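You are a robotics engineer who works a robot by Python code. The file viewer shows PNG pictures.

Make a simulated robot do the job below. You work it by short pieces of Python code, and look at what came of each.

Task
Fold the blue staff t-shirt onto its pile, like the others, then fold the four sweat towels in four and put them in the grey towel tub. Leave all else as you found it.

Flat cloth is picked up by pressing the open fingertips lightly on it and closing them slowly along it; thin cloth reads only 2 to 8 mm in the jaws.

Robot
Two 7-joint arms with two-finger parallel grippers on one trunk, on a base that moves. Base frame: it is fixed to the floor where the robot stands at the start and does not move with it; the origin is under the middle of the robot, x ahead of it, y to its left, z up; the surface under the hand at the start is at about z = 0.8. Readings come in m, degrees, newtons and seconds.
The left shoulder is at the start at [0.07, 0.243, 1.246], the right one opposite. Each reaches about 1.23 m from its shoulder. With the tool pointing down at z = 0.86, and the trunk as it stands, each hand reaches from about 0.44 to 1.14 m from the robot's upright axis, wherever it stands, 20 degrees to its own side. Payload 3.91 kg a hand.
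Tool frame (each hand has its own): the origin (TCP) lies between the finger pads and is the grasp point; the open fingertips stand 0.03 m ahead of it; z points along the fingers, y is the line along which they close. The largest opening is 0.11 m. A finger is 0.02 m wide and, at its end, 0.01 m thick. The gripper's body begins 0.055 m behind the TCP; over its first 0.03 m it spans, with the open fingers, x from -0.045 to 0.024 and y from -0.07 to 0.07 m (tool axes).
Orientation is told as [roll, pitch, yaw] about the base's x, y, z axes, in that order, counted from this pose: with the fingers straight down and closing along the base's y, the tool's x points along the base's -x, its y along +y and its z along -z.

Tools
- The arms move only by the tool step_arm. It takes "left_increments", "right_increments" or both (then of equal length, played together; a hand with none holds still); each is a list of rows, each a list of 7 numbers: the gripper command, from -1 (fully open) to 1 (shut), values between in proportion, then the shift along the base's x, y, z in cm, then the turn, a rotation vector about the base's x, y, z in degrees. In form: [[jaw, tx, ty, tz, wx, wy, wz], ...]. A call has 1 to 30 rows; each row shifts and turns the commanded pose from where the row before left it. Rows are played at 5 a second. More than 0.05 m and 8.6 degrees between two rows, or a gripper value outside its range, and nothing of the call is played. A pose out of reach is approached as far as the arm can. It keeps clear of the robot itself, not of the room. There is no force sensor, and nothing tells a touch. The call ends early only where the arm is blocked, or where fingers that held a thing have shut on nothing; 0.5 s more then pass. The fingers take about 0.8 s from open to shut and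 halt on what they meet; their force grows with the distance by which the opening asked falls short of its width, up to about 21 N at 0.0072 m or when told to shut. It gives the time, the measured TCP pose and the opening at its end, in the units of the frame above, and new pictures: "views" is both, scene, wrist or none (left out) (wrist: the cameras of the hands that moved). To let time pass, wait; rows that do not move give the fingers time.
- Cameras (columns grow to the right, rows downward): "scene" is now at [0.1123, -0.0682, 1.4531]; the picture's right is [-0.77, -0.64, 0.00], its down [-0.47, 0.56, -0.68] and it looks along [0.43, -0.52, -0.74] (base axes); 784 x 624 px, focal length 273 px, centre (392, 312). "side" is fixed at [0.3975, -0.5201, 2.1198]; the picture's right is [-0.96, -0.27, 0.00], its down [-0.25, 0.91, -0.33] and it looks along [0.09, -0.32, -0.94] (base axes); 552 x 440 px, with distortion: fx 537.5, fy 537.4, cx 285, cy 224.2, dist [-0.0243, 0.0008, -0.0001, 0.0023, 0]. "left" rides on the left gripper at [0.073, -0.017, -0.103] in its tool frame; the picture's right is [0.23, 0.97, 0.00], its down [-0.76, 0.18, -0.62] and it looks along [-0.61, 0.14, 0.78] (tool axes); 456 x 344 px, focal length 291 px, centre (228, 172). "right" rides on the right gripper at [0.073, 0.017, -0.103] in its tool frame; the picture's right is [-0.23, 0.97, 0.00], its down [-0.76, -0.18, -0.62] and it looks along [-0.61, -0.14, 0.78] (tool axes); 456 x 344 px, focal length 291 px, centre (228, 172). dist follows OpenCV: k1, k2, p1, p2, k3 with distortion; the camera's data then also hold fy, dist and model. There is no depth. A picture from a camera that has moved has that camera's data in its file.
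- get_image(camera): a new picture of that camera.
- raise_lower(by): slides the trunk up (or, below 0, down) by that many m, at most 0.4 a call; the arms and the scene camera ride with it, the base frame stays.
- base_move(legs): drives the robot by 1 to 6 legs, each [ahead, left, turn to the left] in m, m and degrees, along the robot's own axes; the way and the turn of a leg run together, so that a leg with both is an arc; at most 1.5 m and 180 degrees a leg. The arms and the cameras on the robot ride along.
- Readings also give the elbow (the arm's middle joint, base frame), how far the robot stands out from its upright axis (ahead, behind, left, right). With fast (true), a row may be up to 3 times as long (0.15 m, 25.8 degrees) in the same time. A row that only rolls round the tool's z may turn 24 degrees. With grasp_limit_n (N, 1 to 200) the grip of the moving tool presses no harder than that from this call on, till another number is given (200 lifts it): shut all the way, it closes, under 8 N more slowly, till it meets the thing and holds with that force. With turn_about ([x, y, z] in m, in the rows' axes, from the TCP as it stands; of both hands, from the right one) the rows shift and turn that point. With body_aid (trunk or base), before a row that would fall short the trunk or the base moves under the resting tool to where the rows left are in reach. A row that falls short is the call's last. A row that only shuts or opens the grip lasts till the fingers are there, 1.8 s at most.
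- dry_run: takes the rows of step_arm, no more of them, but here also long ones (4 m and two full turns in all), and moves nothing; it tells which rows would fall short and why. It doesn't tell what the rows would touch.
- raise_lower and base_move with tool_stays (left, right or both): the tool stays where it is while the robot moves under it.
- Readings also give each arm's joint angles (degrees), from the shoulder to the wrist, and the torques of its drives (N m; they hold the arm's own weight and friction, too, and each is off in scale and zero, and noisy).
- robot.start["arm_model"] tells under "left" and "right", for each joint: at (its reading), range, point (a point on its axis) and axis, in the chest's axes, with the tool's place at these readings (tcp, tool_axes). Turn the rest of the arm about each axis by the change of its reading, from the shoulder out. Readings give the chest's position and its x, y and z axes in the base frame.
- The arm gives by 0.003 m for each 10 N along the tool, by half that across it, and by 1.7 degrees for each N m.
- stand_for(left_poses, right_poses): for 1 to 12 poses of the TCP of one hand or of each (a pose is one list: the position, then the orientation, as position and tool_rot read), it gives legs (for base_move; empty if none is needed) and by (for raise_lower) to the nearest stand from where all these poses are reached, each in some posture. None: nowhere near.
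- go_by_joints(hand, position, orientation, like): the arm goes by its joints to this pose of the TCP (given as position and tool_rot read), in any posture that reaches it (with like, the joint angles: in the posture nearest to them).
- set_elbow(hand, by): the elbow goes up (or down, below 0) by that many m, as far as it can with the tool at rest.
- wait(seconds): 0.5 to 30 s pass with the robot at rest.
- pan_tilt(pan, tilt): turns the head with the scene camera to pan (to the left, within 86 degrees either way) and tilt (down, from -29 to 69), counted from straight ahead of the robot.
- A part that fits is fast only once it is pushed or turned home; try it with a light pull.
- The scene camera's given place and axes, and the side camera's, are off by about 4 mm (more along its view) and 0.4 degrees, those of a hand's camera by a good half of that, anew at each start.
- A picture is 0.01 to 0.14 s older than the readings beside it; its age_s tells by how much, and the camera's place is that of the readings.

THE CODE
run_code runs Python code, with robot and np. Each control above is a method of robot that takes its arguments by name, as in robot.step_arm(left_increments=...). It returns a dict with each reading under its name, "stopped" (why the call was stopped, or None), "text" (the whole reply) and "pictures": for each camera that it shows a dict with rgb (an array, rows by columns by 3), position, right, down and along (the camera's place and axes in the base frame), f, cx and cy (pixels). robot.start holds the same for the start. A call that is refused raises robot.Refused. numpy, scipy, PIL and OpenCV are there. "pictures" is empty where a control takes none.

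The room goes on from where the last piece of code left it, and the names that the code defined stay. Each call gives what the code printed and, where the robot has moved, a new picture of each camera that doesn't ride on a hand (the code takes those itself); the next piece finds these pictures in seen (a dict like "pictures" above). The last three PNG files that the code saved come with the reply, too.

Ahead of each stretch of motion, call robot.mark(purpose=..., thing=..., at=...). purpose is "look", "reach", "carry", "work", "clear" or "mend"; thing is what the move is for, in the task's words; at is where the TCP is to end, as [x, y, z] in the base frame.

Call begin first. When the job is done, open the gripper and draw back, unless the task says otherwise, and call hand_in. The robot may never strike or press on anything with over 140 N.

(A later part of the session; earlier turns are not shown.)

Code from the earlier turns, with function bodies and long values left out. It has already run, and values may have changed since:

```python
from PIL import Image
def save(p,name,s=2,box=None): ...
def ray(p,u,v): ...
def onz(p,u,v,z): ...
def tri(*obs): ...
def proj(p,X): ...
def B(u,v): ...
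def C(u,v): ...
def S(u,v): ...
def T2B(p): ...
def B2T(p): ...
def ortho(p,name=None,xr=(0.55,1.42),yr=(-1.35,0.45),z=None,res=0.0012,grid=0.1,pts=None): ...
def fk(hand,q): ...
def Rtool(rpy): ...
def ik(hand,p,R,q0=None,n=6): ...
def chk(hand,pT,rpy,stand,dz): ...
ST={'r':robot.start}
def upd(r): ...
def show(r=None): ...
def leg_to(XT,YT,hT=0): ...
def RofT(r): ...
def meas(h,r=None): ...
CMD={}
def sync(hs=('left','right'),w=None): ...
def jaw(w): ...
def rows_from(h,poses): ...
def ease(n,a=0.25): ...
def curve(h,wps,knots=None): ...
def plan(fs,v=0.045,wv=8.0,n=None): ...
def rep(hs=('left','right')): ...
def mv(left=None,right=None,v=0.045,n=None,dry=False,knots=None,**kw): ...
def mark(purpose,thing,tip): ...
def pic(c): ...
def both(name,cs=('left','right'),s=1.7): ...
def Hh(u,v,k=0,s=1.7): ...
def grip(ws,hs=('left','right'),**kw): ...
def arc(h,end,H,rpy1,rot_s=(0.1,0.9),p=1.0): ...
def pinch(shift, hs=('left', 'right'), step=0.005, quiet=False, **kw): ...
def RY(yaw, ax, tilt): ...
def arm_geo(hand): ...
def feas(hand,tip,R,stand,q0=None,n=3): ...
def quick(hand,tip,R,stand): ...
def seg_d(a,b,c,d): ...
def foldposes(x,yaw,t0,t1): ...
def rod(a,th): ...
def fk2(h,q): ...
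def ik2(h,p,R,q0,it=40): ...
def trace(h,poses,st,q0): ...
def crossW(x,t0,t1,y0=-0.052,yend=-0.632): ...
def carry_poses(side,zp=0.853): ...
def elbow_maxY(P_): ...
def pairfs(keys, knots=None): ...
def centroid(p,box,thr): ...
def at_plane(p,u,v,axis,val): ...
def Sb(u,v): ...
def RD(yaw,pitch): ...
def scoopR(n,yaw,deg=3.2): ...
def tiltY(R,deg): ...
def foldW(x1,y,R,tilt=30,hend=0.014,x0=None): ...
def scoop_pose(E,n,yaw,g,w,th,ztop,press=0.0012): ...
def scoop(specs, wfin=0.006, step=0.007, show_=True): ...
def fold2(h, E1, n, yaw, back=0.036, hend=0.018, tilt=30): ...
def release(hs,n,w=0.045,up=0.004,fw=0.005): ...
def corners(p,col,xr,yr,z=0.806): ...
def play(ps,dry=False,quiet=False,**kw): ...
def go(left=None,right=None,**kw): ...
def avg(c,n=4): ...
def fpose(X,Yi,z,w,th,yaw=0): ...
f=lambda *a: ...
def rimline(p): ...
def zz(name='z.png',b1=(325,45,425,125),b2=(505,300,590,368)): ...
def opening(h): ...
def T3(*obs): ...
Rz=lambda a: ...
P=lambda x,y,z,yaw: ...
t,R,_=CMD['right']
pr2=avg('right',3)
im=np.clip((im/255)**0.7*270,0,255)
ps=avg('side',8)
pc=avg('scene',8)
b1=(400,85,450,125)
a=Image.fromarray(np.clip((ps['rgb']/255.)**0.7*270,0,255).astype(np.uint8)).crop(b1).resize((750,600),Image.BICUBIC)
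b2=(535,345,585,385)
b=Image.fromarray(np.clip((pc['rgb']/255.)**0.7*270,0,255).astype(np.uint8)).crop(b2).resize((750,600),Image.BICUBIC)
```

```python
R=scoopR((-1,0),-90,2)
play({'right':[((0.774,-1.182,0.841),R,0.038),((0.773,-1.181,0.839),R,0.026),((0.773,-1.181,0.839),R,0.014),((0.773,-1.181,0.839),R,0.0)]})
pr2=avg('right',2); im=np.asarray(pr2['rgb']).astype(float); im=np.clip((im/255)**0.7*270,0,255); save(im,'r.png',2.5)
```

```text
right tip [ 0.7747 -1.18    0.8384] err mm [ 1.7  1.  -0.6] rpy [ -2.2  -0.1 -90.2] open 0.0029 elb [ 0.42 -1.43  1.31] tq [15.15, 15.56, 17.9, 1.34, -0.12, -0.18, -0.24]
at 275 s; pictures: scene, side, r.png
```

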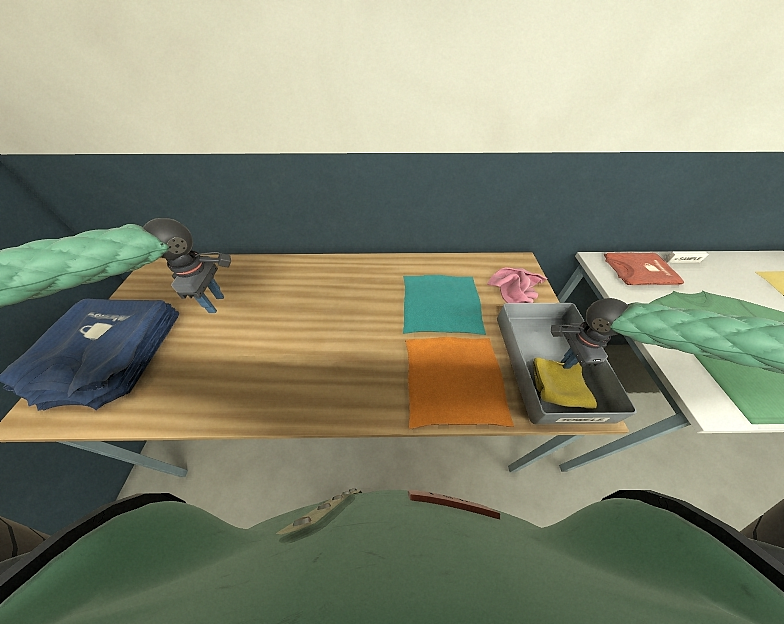

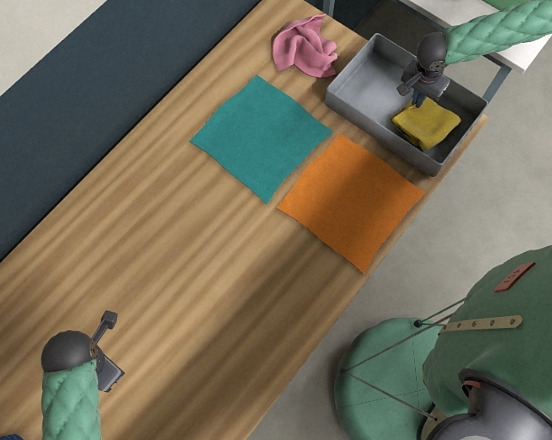

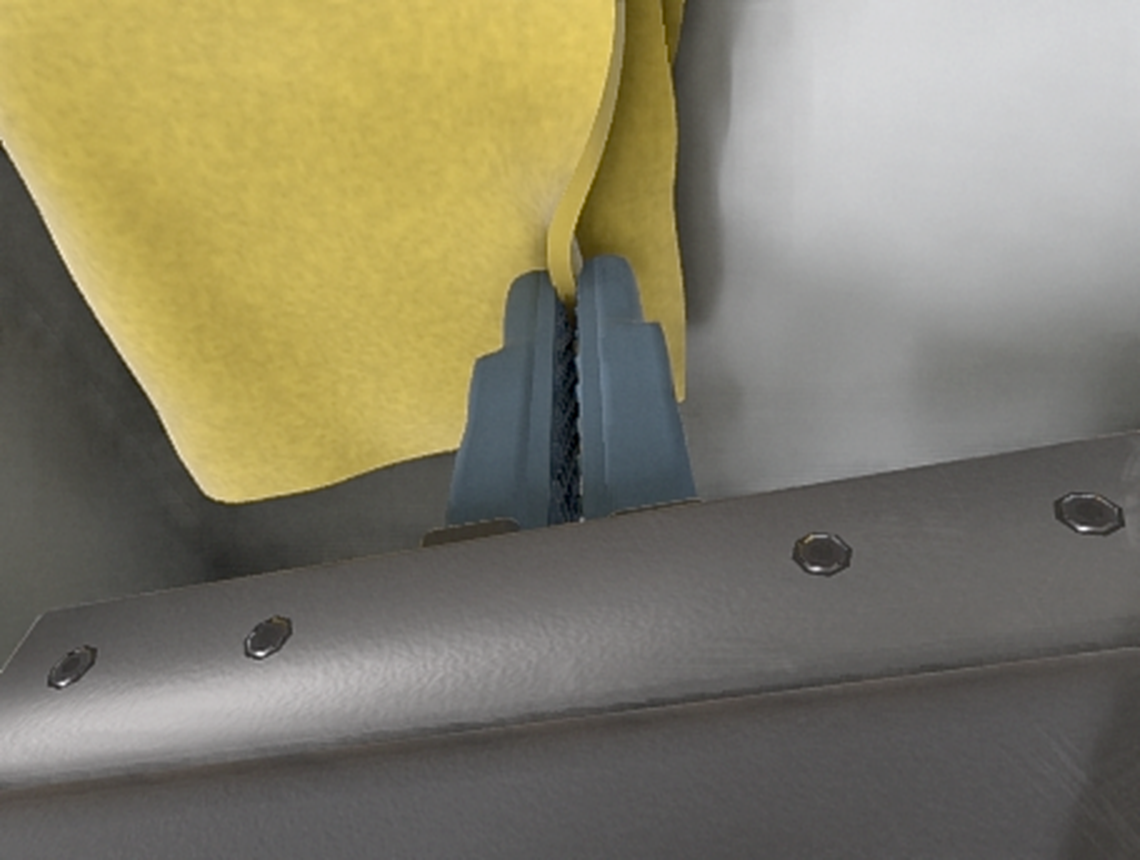

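```python
mark('work','yellow sweat towel',(0.794,-1.172,0.822))
play({'right':[((0.779,-1.179,0.835),scoopR((-1,0),-90,5),0.0),((0.786,-1.176,0.829),scoopR((-1,0),-90,9),0.0),((0.791,-1.174,0.8235),scoopR((-1,0),-90,12),0.0)]})
pr2=avg('right',2); im=np.asarray(pr2['rgb']).astype(float); im=np.clip((im/255)**0.7*270,0,255); save(im,'r.png',2.5)
o1=ortho(pr2,'o1.png',xr=(0.60,0.86),yr=(-1.30,-1.02),z=0.816,res=0.0004,grid=0.02)
zz(b1=(385,92,465,156),b2=(522,345,602,409));
```

```text
right tip [ 0.792  -1.1727  0.8235] err mm [1.  1.3 0. ] rpy [-12.4  -0.2 -90.1] open 0.0029 elb [ 0.48 -1.42  1.29] tq [19.18, 15.67, 19.1, 1.52, 0.15, -0.31, -0.18]
at 276 s; pictures: scene, side, r.png, o1.png, z.png
```

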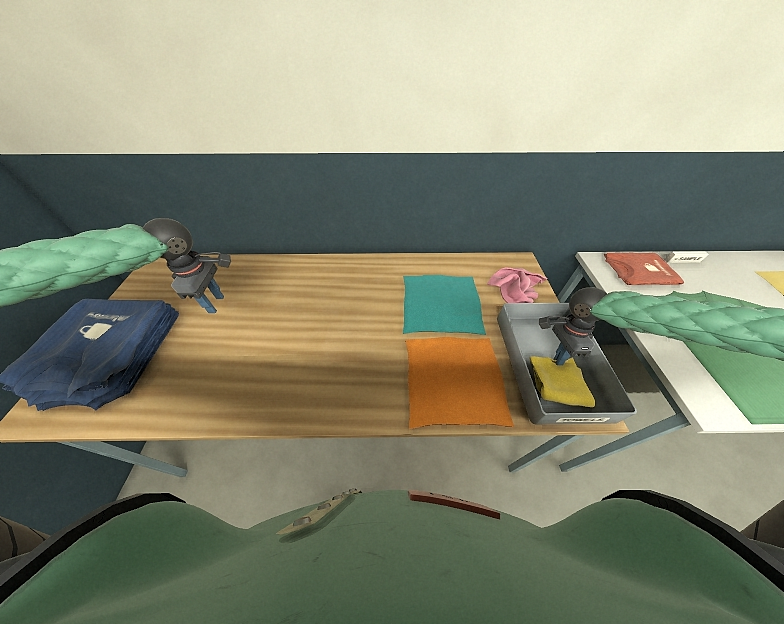

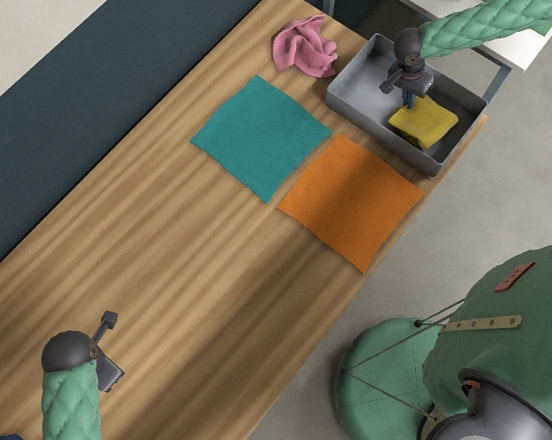

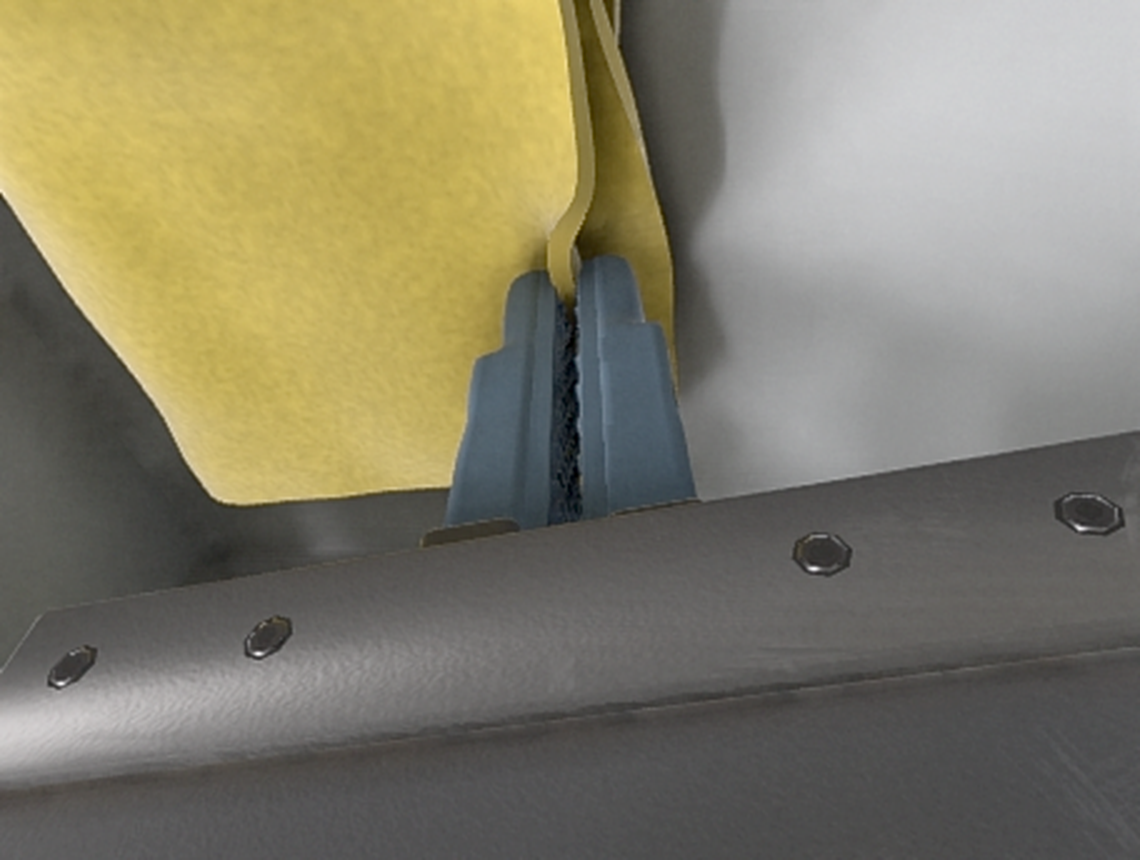

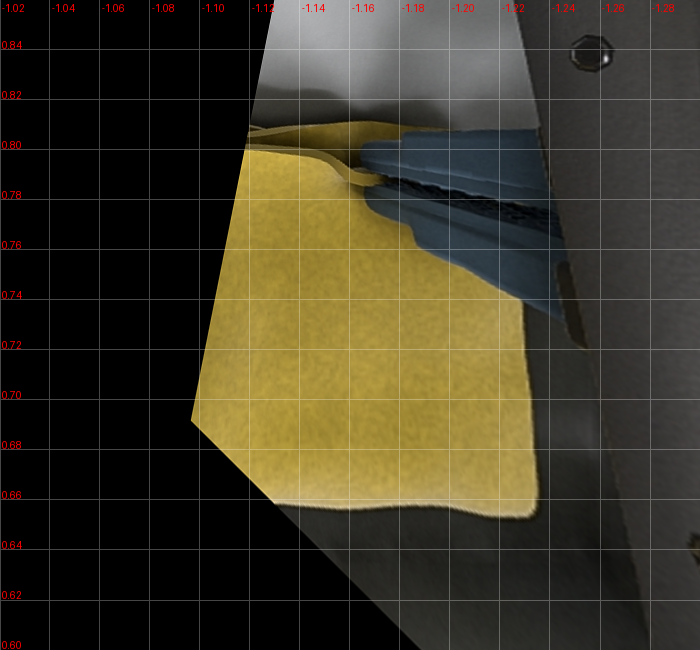

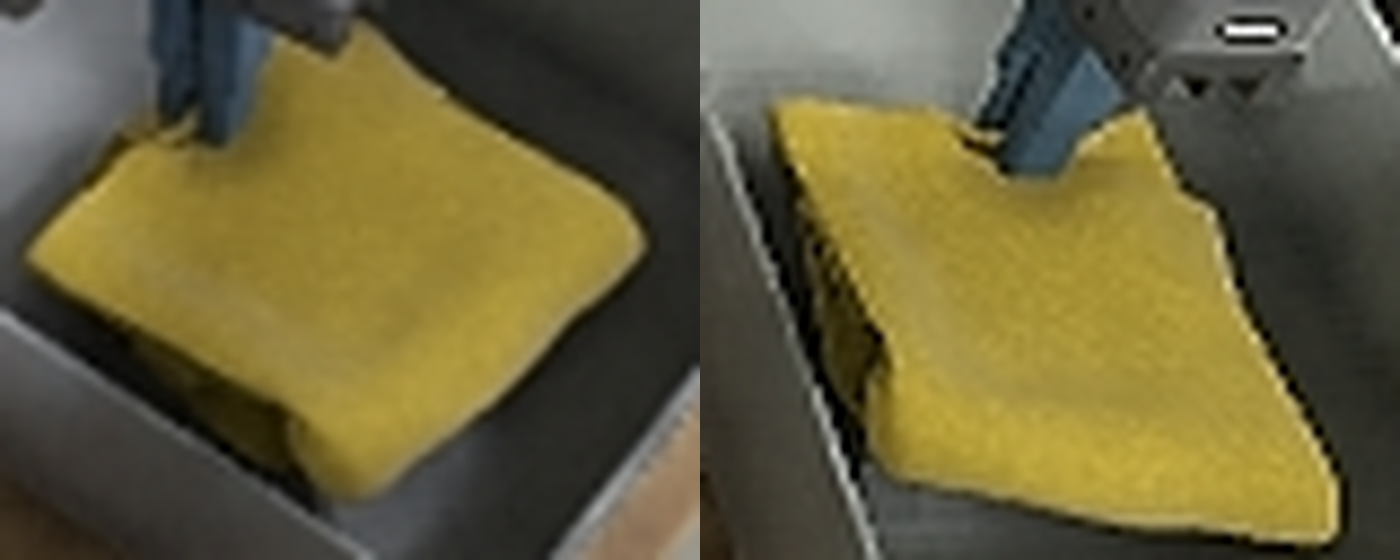

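```python
mark('clear','yellow sweat towel',(0.84,-1.17,0.90))
t,R,_=CMD['right']
play({'right':[(t+[0.003,0,0.003],R,0.016),(t+[0.008,0,0.010],R,0.03),(t+[0.016,0,0.028],R,0.036)]},quiet=True)
go(right=[((0.835,-1.17,0.895),scoopR((-1,0),-90,14),0.036)],v=0.03)
pr2=avg('right',3); im=np.asarray(pr2['rgb']).astype(float); im=np.clip((im/255)**0.7*270,0,255); save(im,'r.png',2.5)
o1=ortho(pr2,'o1.png',xr=(0.60,0.86),yr=(-1.30,-1.02),z=0.816,res=0.0004,grid=0.02)
zz(b1=(385,92,465,156),b2=(522,345,602,409));
```

```text
Traceback (most recent call last):
  File "code99", line 3, in <module>
    play({'right':[(t+[0.003,0,0.003],R,0.016),(t+[0.008,0,0.010],R,0.03),(t+[0.016,0,0.028],R,0.036)]},quiet=True)
                    ~^~~~~~~~~~~~~~~~
TypeError: can only concatenate tuple (not "list") to tuple
at 276 s; pictures: none, as the robot has not moved
```

```python
CMD['right'][0]=np.array(CMD['right'][0],float)
t,R,_=CMD['right']
play({'right':[(t+[0.003,0,0.003],R,0.016),(t+[0.008,0,0.010],R,0.03),(t+[0.016,0,0.028],R,0.036)]},quiet=True)
go(right=[((0.835,-1.17,0.895),scoopR((-1,0),-90,14),0.036)],v=0.03)
pr2=avg('right',3); im=np.asarray(pr2['rgb']).astype(float); im=np.clip((im/255)**0.7*270,0,255); save(im,'r.png',2.5)
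o1=ortho(pr2,'o1.png',xr=(0.60,0.86),yr=(-1.30,-1.02),z=0.816,res=0.0004,grid=0.02)
zz(b1=(385,92,465,156),b2=(522,345,602,409));
```

```text
right tip [ 0.8362 -1.1689  0.895 ] err mm [1.2 1.1 0. ] rpy [-14.1  -0.1 -90.1] open 0.0362 elb [ 0.49 -1.42  1.31] tq [22.19, 11.19, 20.45, 0.47, -0.01, -0.35, -0.09]
at 278 s; pictures: scene, side, r.png, o1.png, z.png
```

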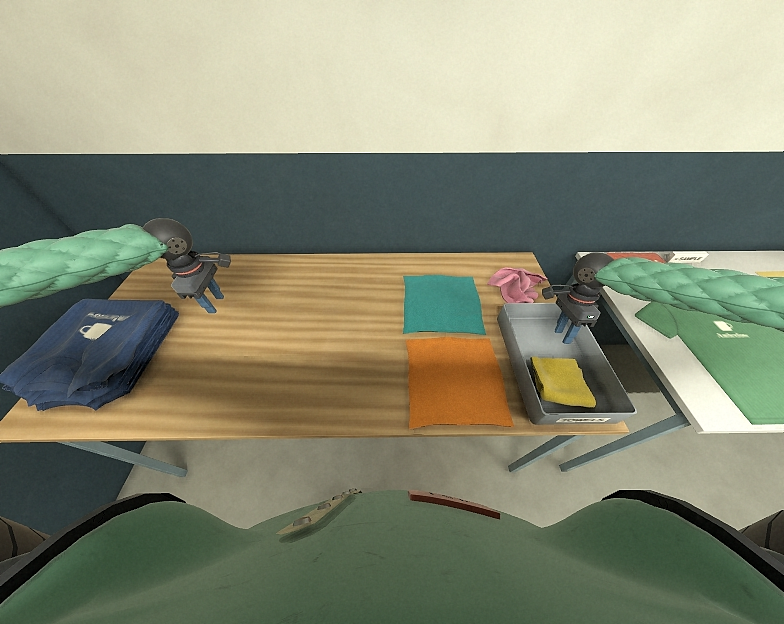

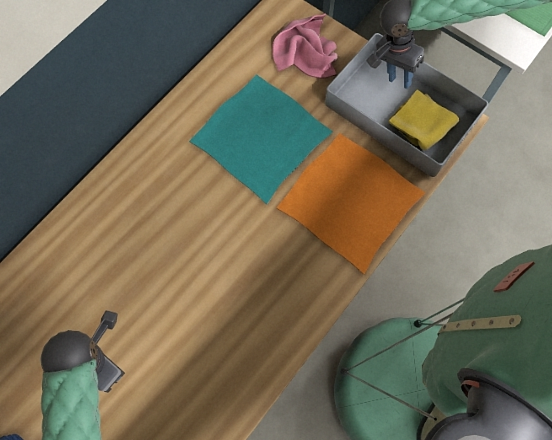

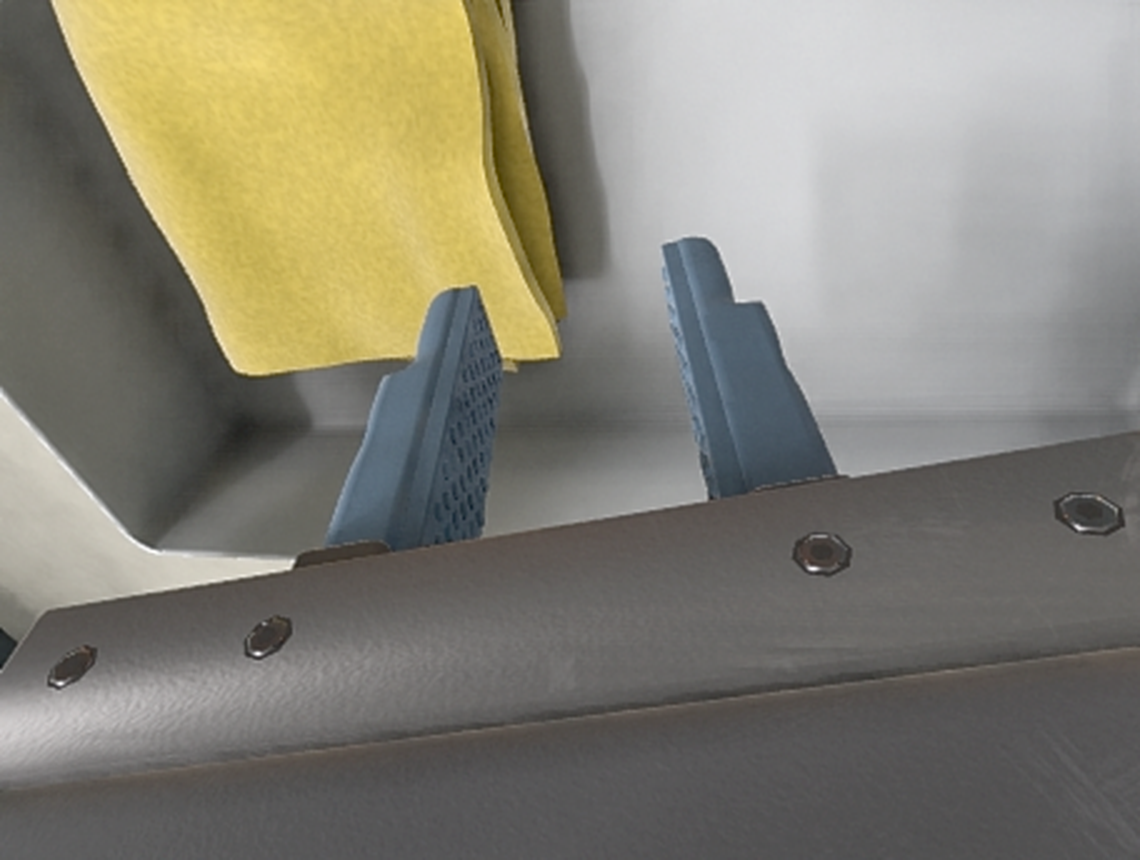

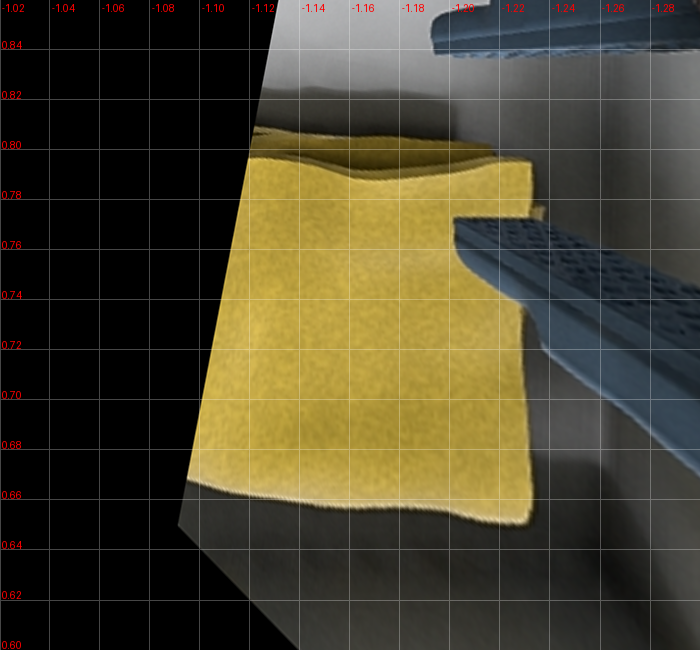

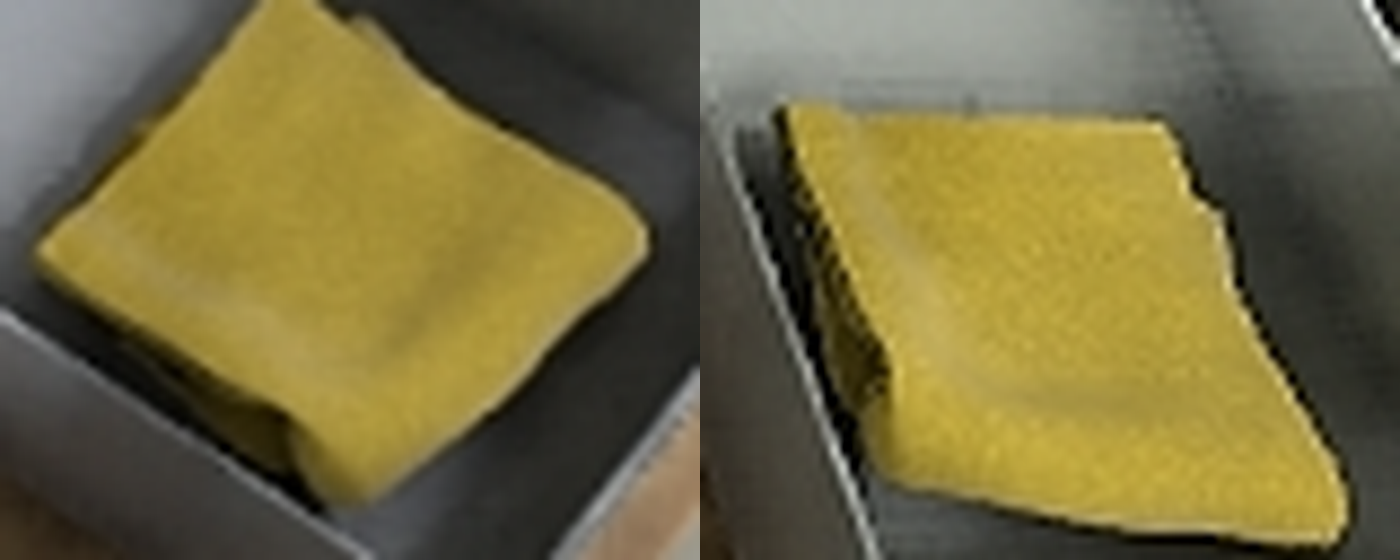

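```python
ps=avg('side',8); pc=avg('scene',8)
b1=(405,82,455,122); b2=(550,345,600,385)
a=Image.fromarray(np.clip((ps['rgb']/255.)**0.7*270,0,255).astype(np.uint8)).crop(b1).resize((750,600),Image.BICUBIC)
b=Image.fromarray(np.clip((pc['rgb']/255.)**0.7*270,0,255).astype(np.uint8)).crop(b2).resize((750,600),Image.BICUBIC)
Image.fromarray(np.hstack([np.array(a),np.array(b)])).save('z.png')
print('low',T3((pr2,515/2.5,372/2.5),(ps,385+365/700*80-0.5,92+18/560*64-0.5)))
print('low',T3((pr2,515/2.5,372/2.5),(pc,522+(1222-700)/700*80-0.5,345+212/560*64-0.5)))
print('L4',T3((pr2,560/2.5,356/2.5),(pc,522+(1163-700)/700*80-0.5,345+122/560*64-0.5)))
print('fold',T3((pr2,240/2.5,373/2.5),(pc,522+(1343-700)/700*80-0.5,345+535/560*64-0.5)))
for z in (0.82,0.83): print('L3',B2T(onz(pr2,567/2.5,318/2.5,z)).round(3))
print(ST['r']['left_joint angles'],ST['r']['right_joint angles'])
```

```text
low (array([ 0.7767, -1.2391,  0.8164]), [0.8, 0.8])
low (array([ 0.7769, -1.2395,  0.8175]), [1.7, 1.7])
L4 (array([ 0.8032, -1.2222,  0.8339]), [1.5, 1.5])
fold (array([ 0.6621, -1.2256,  0.8235]), [1.1, 1.1])
L3 [ 0.804 -1.215  0.82 ]
L3 [ 0.808 -1.209  0.83 ]
[77.4, 76.2, -93.3, 112.6, 80.9, -76.9, 127.9] [75.6, 73.8, -101.0, 108.3, 85.9, -79.1, 124.7]
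at 278 s; pictures: z.png
```

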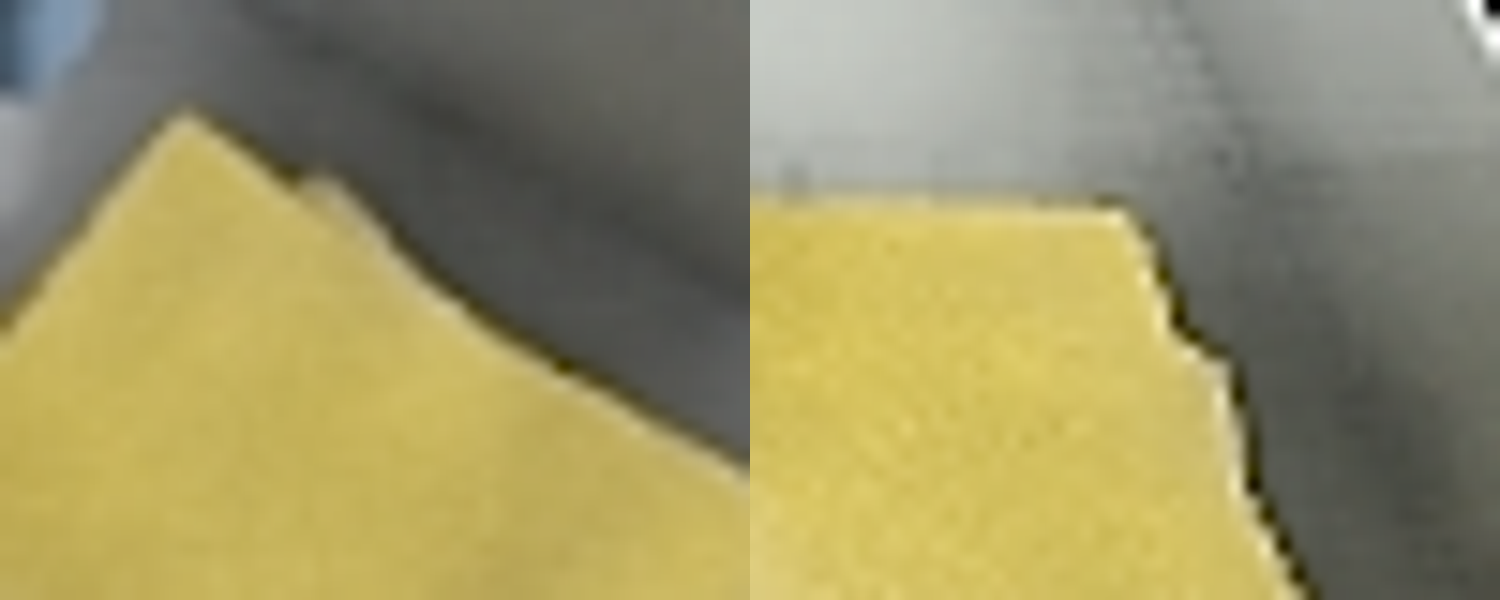

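```python
def dry_poses(L=None,Rr=None,n=30):
    # waypoints (tip,R); interpolated to n long rows
    rows={}
    for h,w in(('left',L),('right',Rr)):
        if not w: continue
        k=np.linspace(0,1,len(w)+1); fn=curve(h,[(a,b,None) for a,b in w],k)
        rows[h+'_increments']=rows_from(h,[fn(s) for s in np.linspace(0,1,n+1)[1:]])
    return robot.dry_run(**rows)['text'][:420]
def firstfold(xa,xb,y,yaw,pre):
    s=np.sign(xb-xa); t=-30 if s<0 else 30
    return pre+[((xa+s*0.02,y,0.86),RY(yaw,'y',0)),((xa+s*0.03,y,0.803),RY(yaw,'y',-3*s)),(((xa+xb)/2,y,0.92),RY(yaw,'y',0)),((xb-s*0.034,y,0.815),RY(yaw,'y',t))]
for yr,pre in((-90,[((0.9,-1.1,0.98),RY(-90,'y',0)),((0.9,-1.0,0.98),RY(-90,'y',0))]),(90,[((0.9,-1.1,0.98),RY(-30,'y',0)),((0.9,-1.0,0.98),RY(40,'y',0))])):
    preL=[((0.9,-0.4,0.98),RY(90,'y',0)),((0.9,-0.65,0.98),RY(90,'y',0))]
    for nm,xa,xb in(('teal f->n',1.2,0.915),('teal n->f',0.915,1.2),('orange f->n',0.893,0.61),('orange n->f',0.61,0.893)):
        print(yr,nm,':',dry_poses(firstfold(xa,xb,-0.735,90,preL),firstfold(xa,xb,-0.975,yr,pre)))
```

```text
-90 teal f->n : every row is in reach
-90 teal n->f : left hand would fall short: row 30 (row 30: the arm is stretched; short by 0.021 m and 3.0 degrees; the last pose is in reach with the trunk moved by -0.1 m; with body_aid the robot looks for a place from which the rows are in reach)
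-90 orange f->n : every row is in reach
-90 orange n->f : left hand would fall short: row 14 (row 14: joint 6, 7 at its end (1 is at the shoulder); short by 0.038 m and 1.0 degrees; another posture of the arm reaches the last pose; with body_aid the robot looks for a place from which the rows are in reach)
90 teal f->n : every row is in reach
90 teal n->f : left hand would fall short: row 30 (row 30: the arm is stretched; short by 0.021 m and 3.0 degrees; the last pose is in reach with the trunk moved by -0.1 m; with body_aid the robot looks for a place from which the rows are in reach)
90 orange f->n : every row is in reach
90 orange n->f : left hand would fall short: row 14, 15 (row 14: joint 6, 7 at its end (1 is at the shoulder); short by 0.038 m and 1.0 degrees; another posture of the arm reaches the last pose; with body_aid the robot looks for a place from which the rows are in reach)
at 278 s; pictures: scene, side
```

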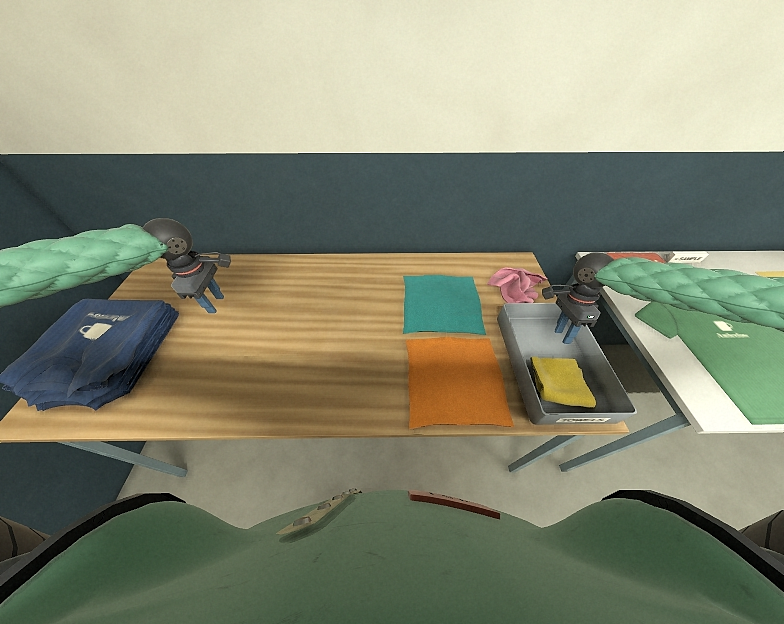

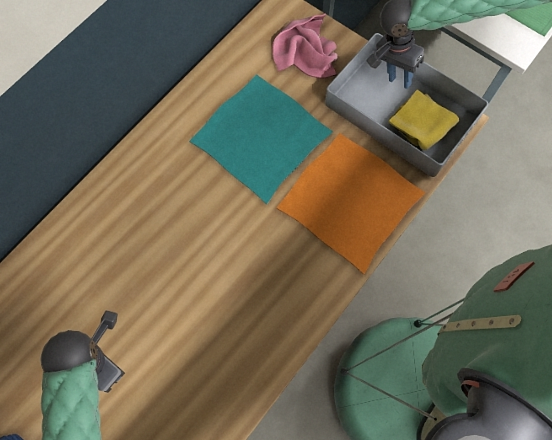

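```python
yw=-92.3; nT=np.array([-np.cos(np.radians(2.3)),np.sin(np.radians(2.3))]); print(nT)
Rs=scoopR(nT,yw,3.2)
mark('reach','teal sweat towel',(1.19,-0.86,0.803))
go(left=[((0.99,-0.36,0.97),(0,0,30),0.038),((1.10,-0.58,0.94),(0,0,-35),0.038),((1.188,-0.735,0.862),Rs,0.038)],
   right=[((0.88,-1.15,0.955),scoopR((-1,0),-90,8),0.038),((1.06,-1.04,0.945),Rs,0.038),((1.180,-0.982,0.862),Rs,0.038)],knots=[0,0.33,0.68,1],v=0.048)
pl,pr=both('h.png')
def o2(pl,pr,cl,cr,z=0.8035,d=0.07,name='o.png',res=0.00022):
    ims=[]
    for p,c in((pl,cl),(pr,cr)):
        ortho(p,'_o.png',xr=(c[0]-d,c[0]+d),yr=(c[1]-d,c[1]+d),z=z,res=res,grid=0.01); ims.append(np.array(Image.open('_o.png')))
    h=min(i.shape[0] for i in ims); Image.fromarray(np.hstack([i[:h] for i in ims])).save(name)
o2(pl,pr,(1.18,-0.74),(1.18,-0.98))
```

```text
[-0.9991944   0.04013179]
left tip [ 1.1878 -0.7372  0.8618] err mm [-0.2 -2.2 -0.2] rpy [ -3.2   0.1 -92.2] open 0.0391 elb [ 0.85 -0.39  1.23] tq [62.13, -3.68, 16.45, -0.97, -0.18, -0.21, 0.42]
right tip [ 1.1812 -0.9814  0.8609] err mm [ 1.2  0.6 -1.1] rpy [ -3.3  -0.1 -92.4] open 0.0362 elb [ 0.76 -1.2   1.25] tq [45.92, 6.56, 20.0, -0.77, -0.02, -0.16, 0.05]
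at 285 s; pictures: scene, side, h.png, _o.png, o.png
```

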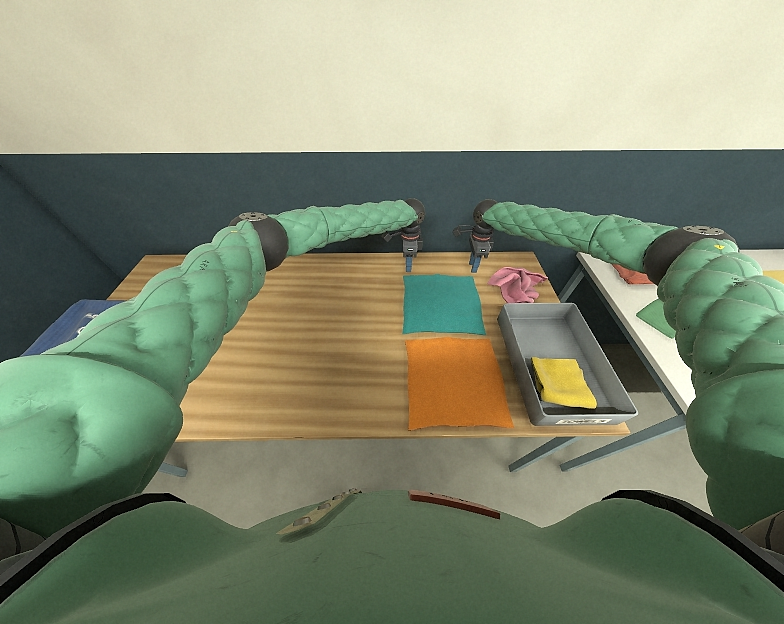

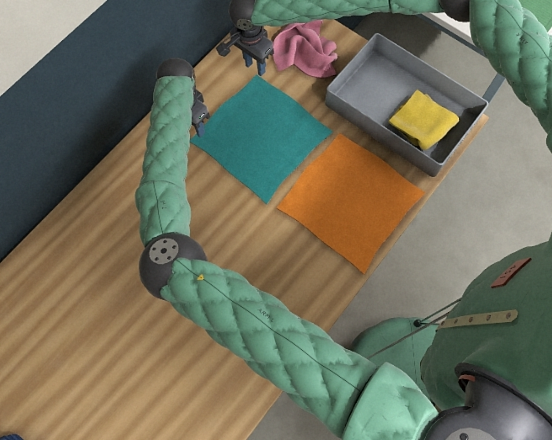

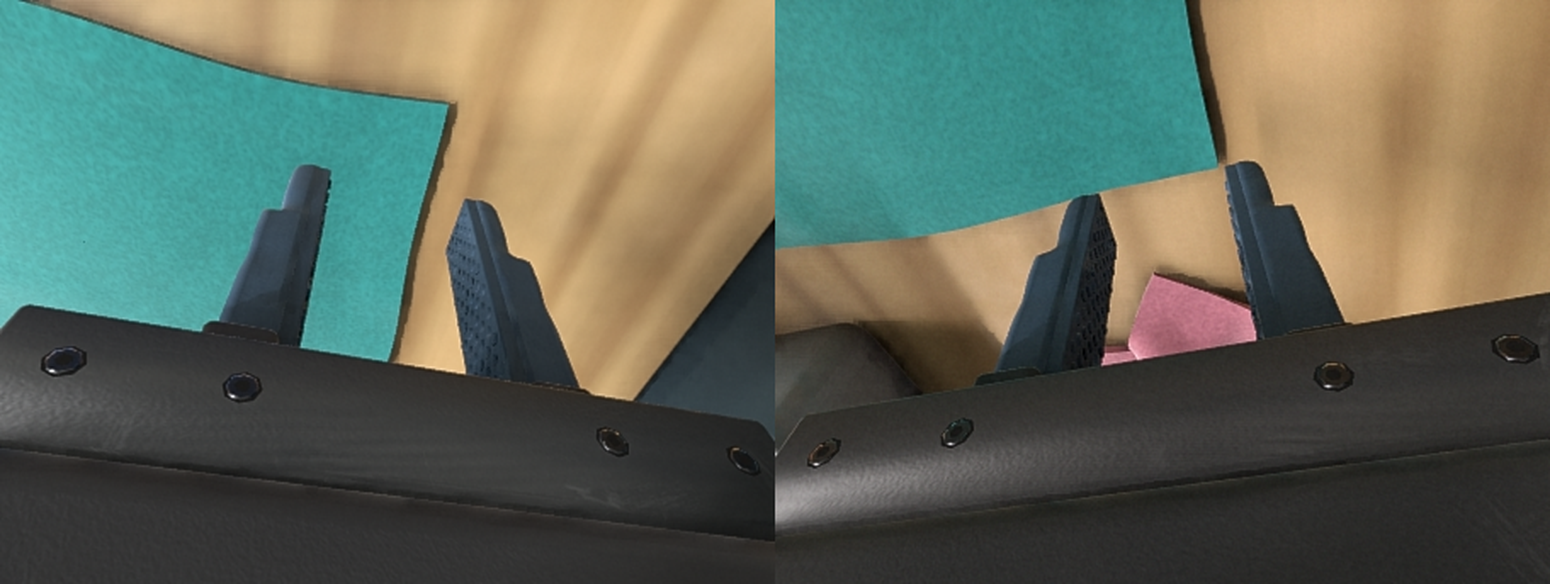

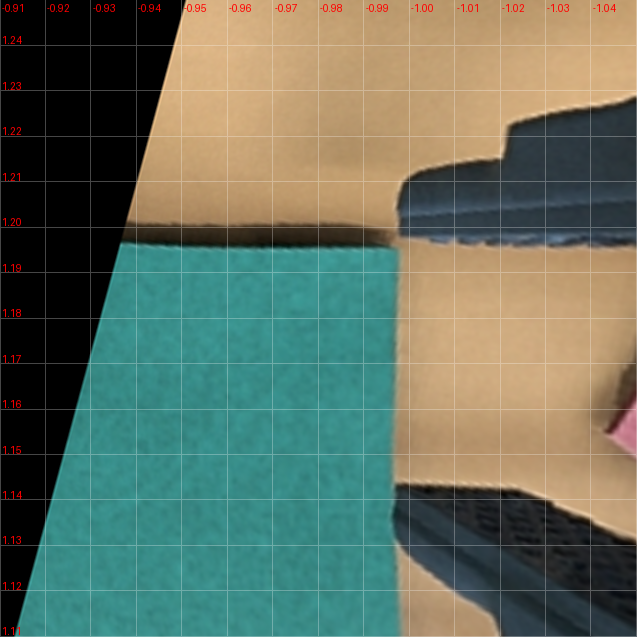

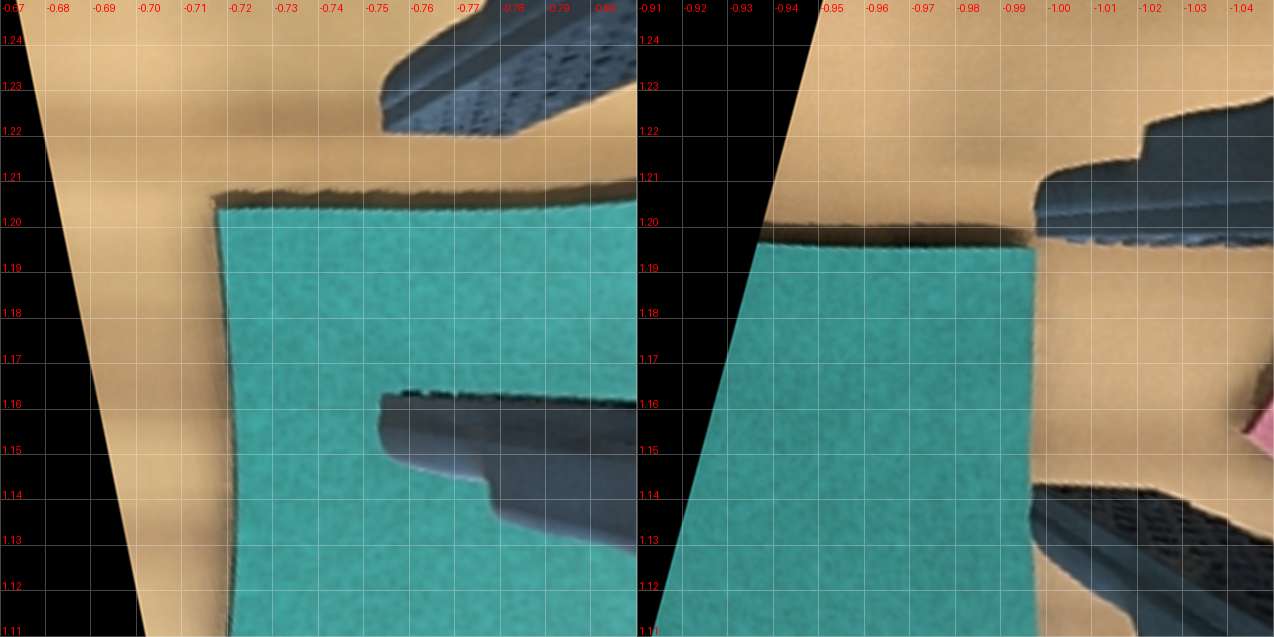

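```python
sp=lambda E,n,yaw:dict(E=E,n=n,yaw=yaw,g=0.030,gap=0.007,ztop=0.8038,th0=3.2,th1=5)
scoop({'left':sp((1.204,-0.7365),nT,yw),'right':sp((1.1955,-0.979),nT,yw)})
pl,pr=both('h.png')
```

```text
left give mm 0.9
right give mm 1.4
left tip [ 1.1774 -0.7354  0.803 ] err mm [ 0.2 -2.2  0.5] rpy [ -4.7  -0.1 -92.2] open 0.0043 elb [ 0.84 -0.41  1.19] tq [58.99, -3.09, 13.8, -0.47, -0.24, -0.21, 0.39]
right tip [ 1.1688 -0.9776  0.8035] err mm [1.5 0.9 0.1] rpy [ -5.1  -0.3 -92.4] open 0.0046 elb [ 0.76 -1.18  1.22] tq [42.84, 7.99, 17.2, -1.04, -0.21, -0.36, -0.04]
at 288 s; pictures: scene, side, h.png
```

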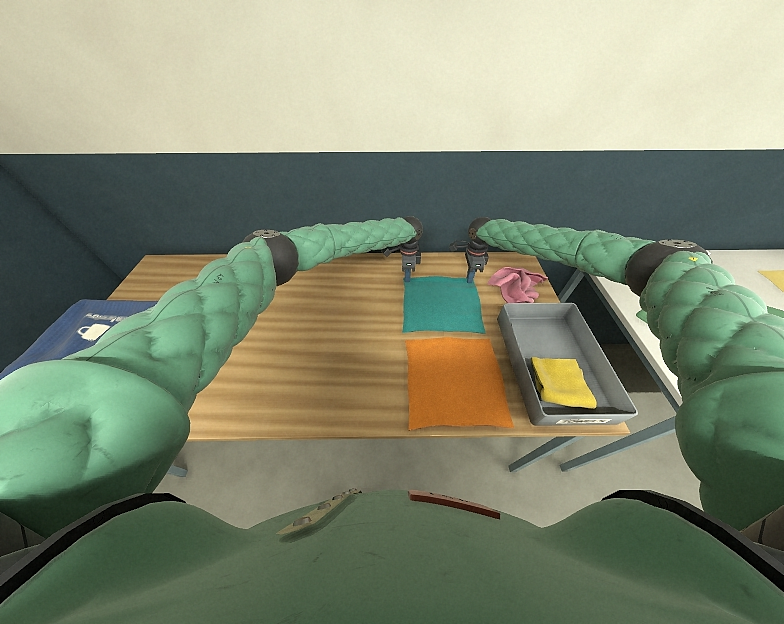

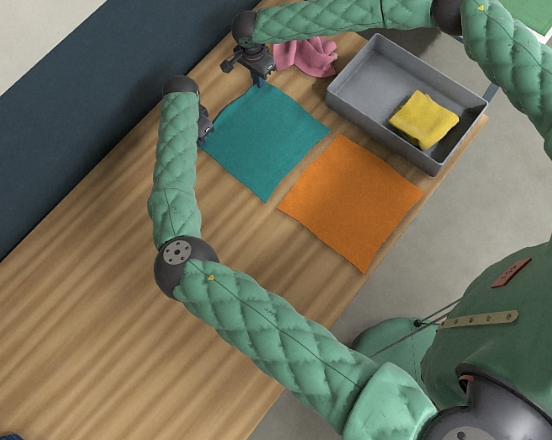

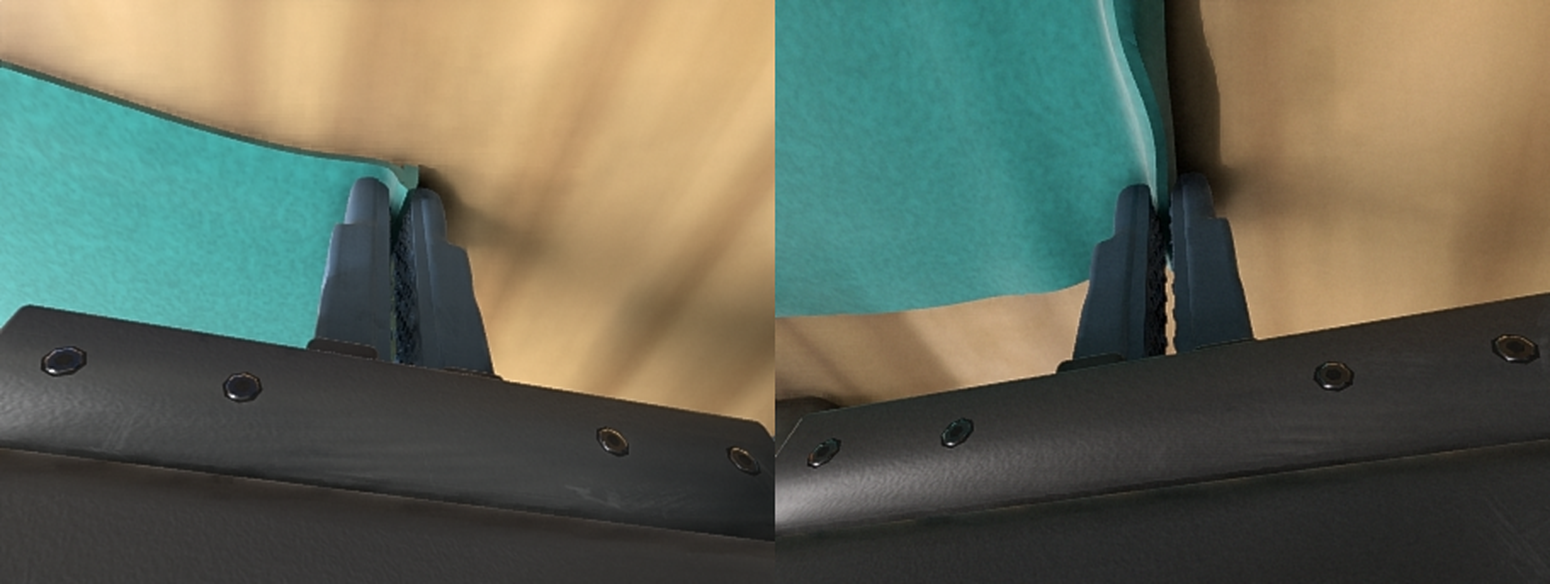

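```python
mark('work','teal sweat towel',(0.95,-0.847,0.815))
WL=fold2('left',(0.920,-0.7235),nT,yw,back=0.034,hend=0.014); WR=fold2('right',(0.910,-0.9665),nT,yw,back=0.034,hend=0.014)
print([w[0].round(3) for w in WL])
go(WL,WR,v=0.032)
pl,pr=both('h.png'); o2(pl,pr,(0.95,-0.73),(0.95,-0.97))
```

```text
[array([ 1.139, -0.731,  0.861]), array([ 1.088, -0.729,  0.901]), array([ 1.036, -0.727,  0.897]), array([ 0.996, -0.725,  0.856]), array([ 0.954, -0.723,  0.814])]
left tip [ 0.9526 -0.7252  0.8145] err mm [-1.3 -2.6 -0. ] rpy [ 29.9   0.2 -92.4] open 0.0041 elb [ 0.81 -0.26  1.2 ] tq [48.64, -1.09, 18.5, 4.53, -0.49, -0.17, 0.24]
right tip [ 0.9436 -0.9687  0.814 ] err mm [ 1.1  0.  -0.5] rpy [ 29.6   0.1 -92.6] open 0.0043 elb [ 0.58 -1.35  1.2 ] tq [25.21, 16.1, 18.45, 3.46, -0.89, -0.2, -0.17]
at 291 s; pictures: scene, side, h.png, _o.png, o.png
```

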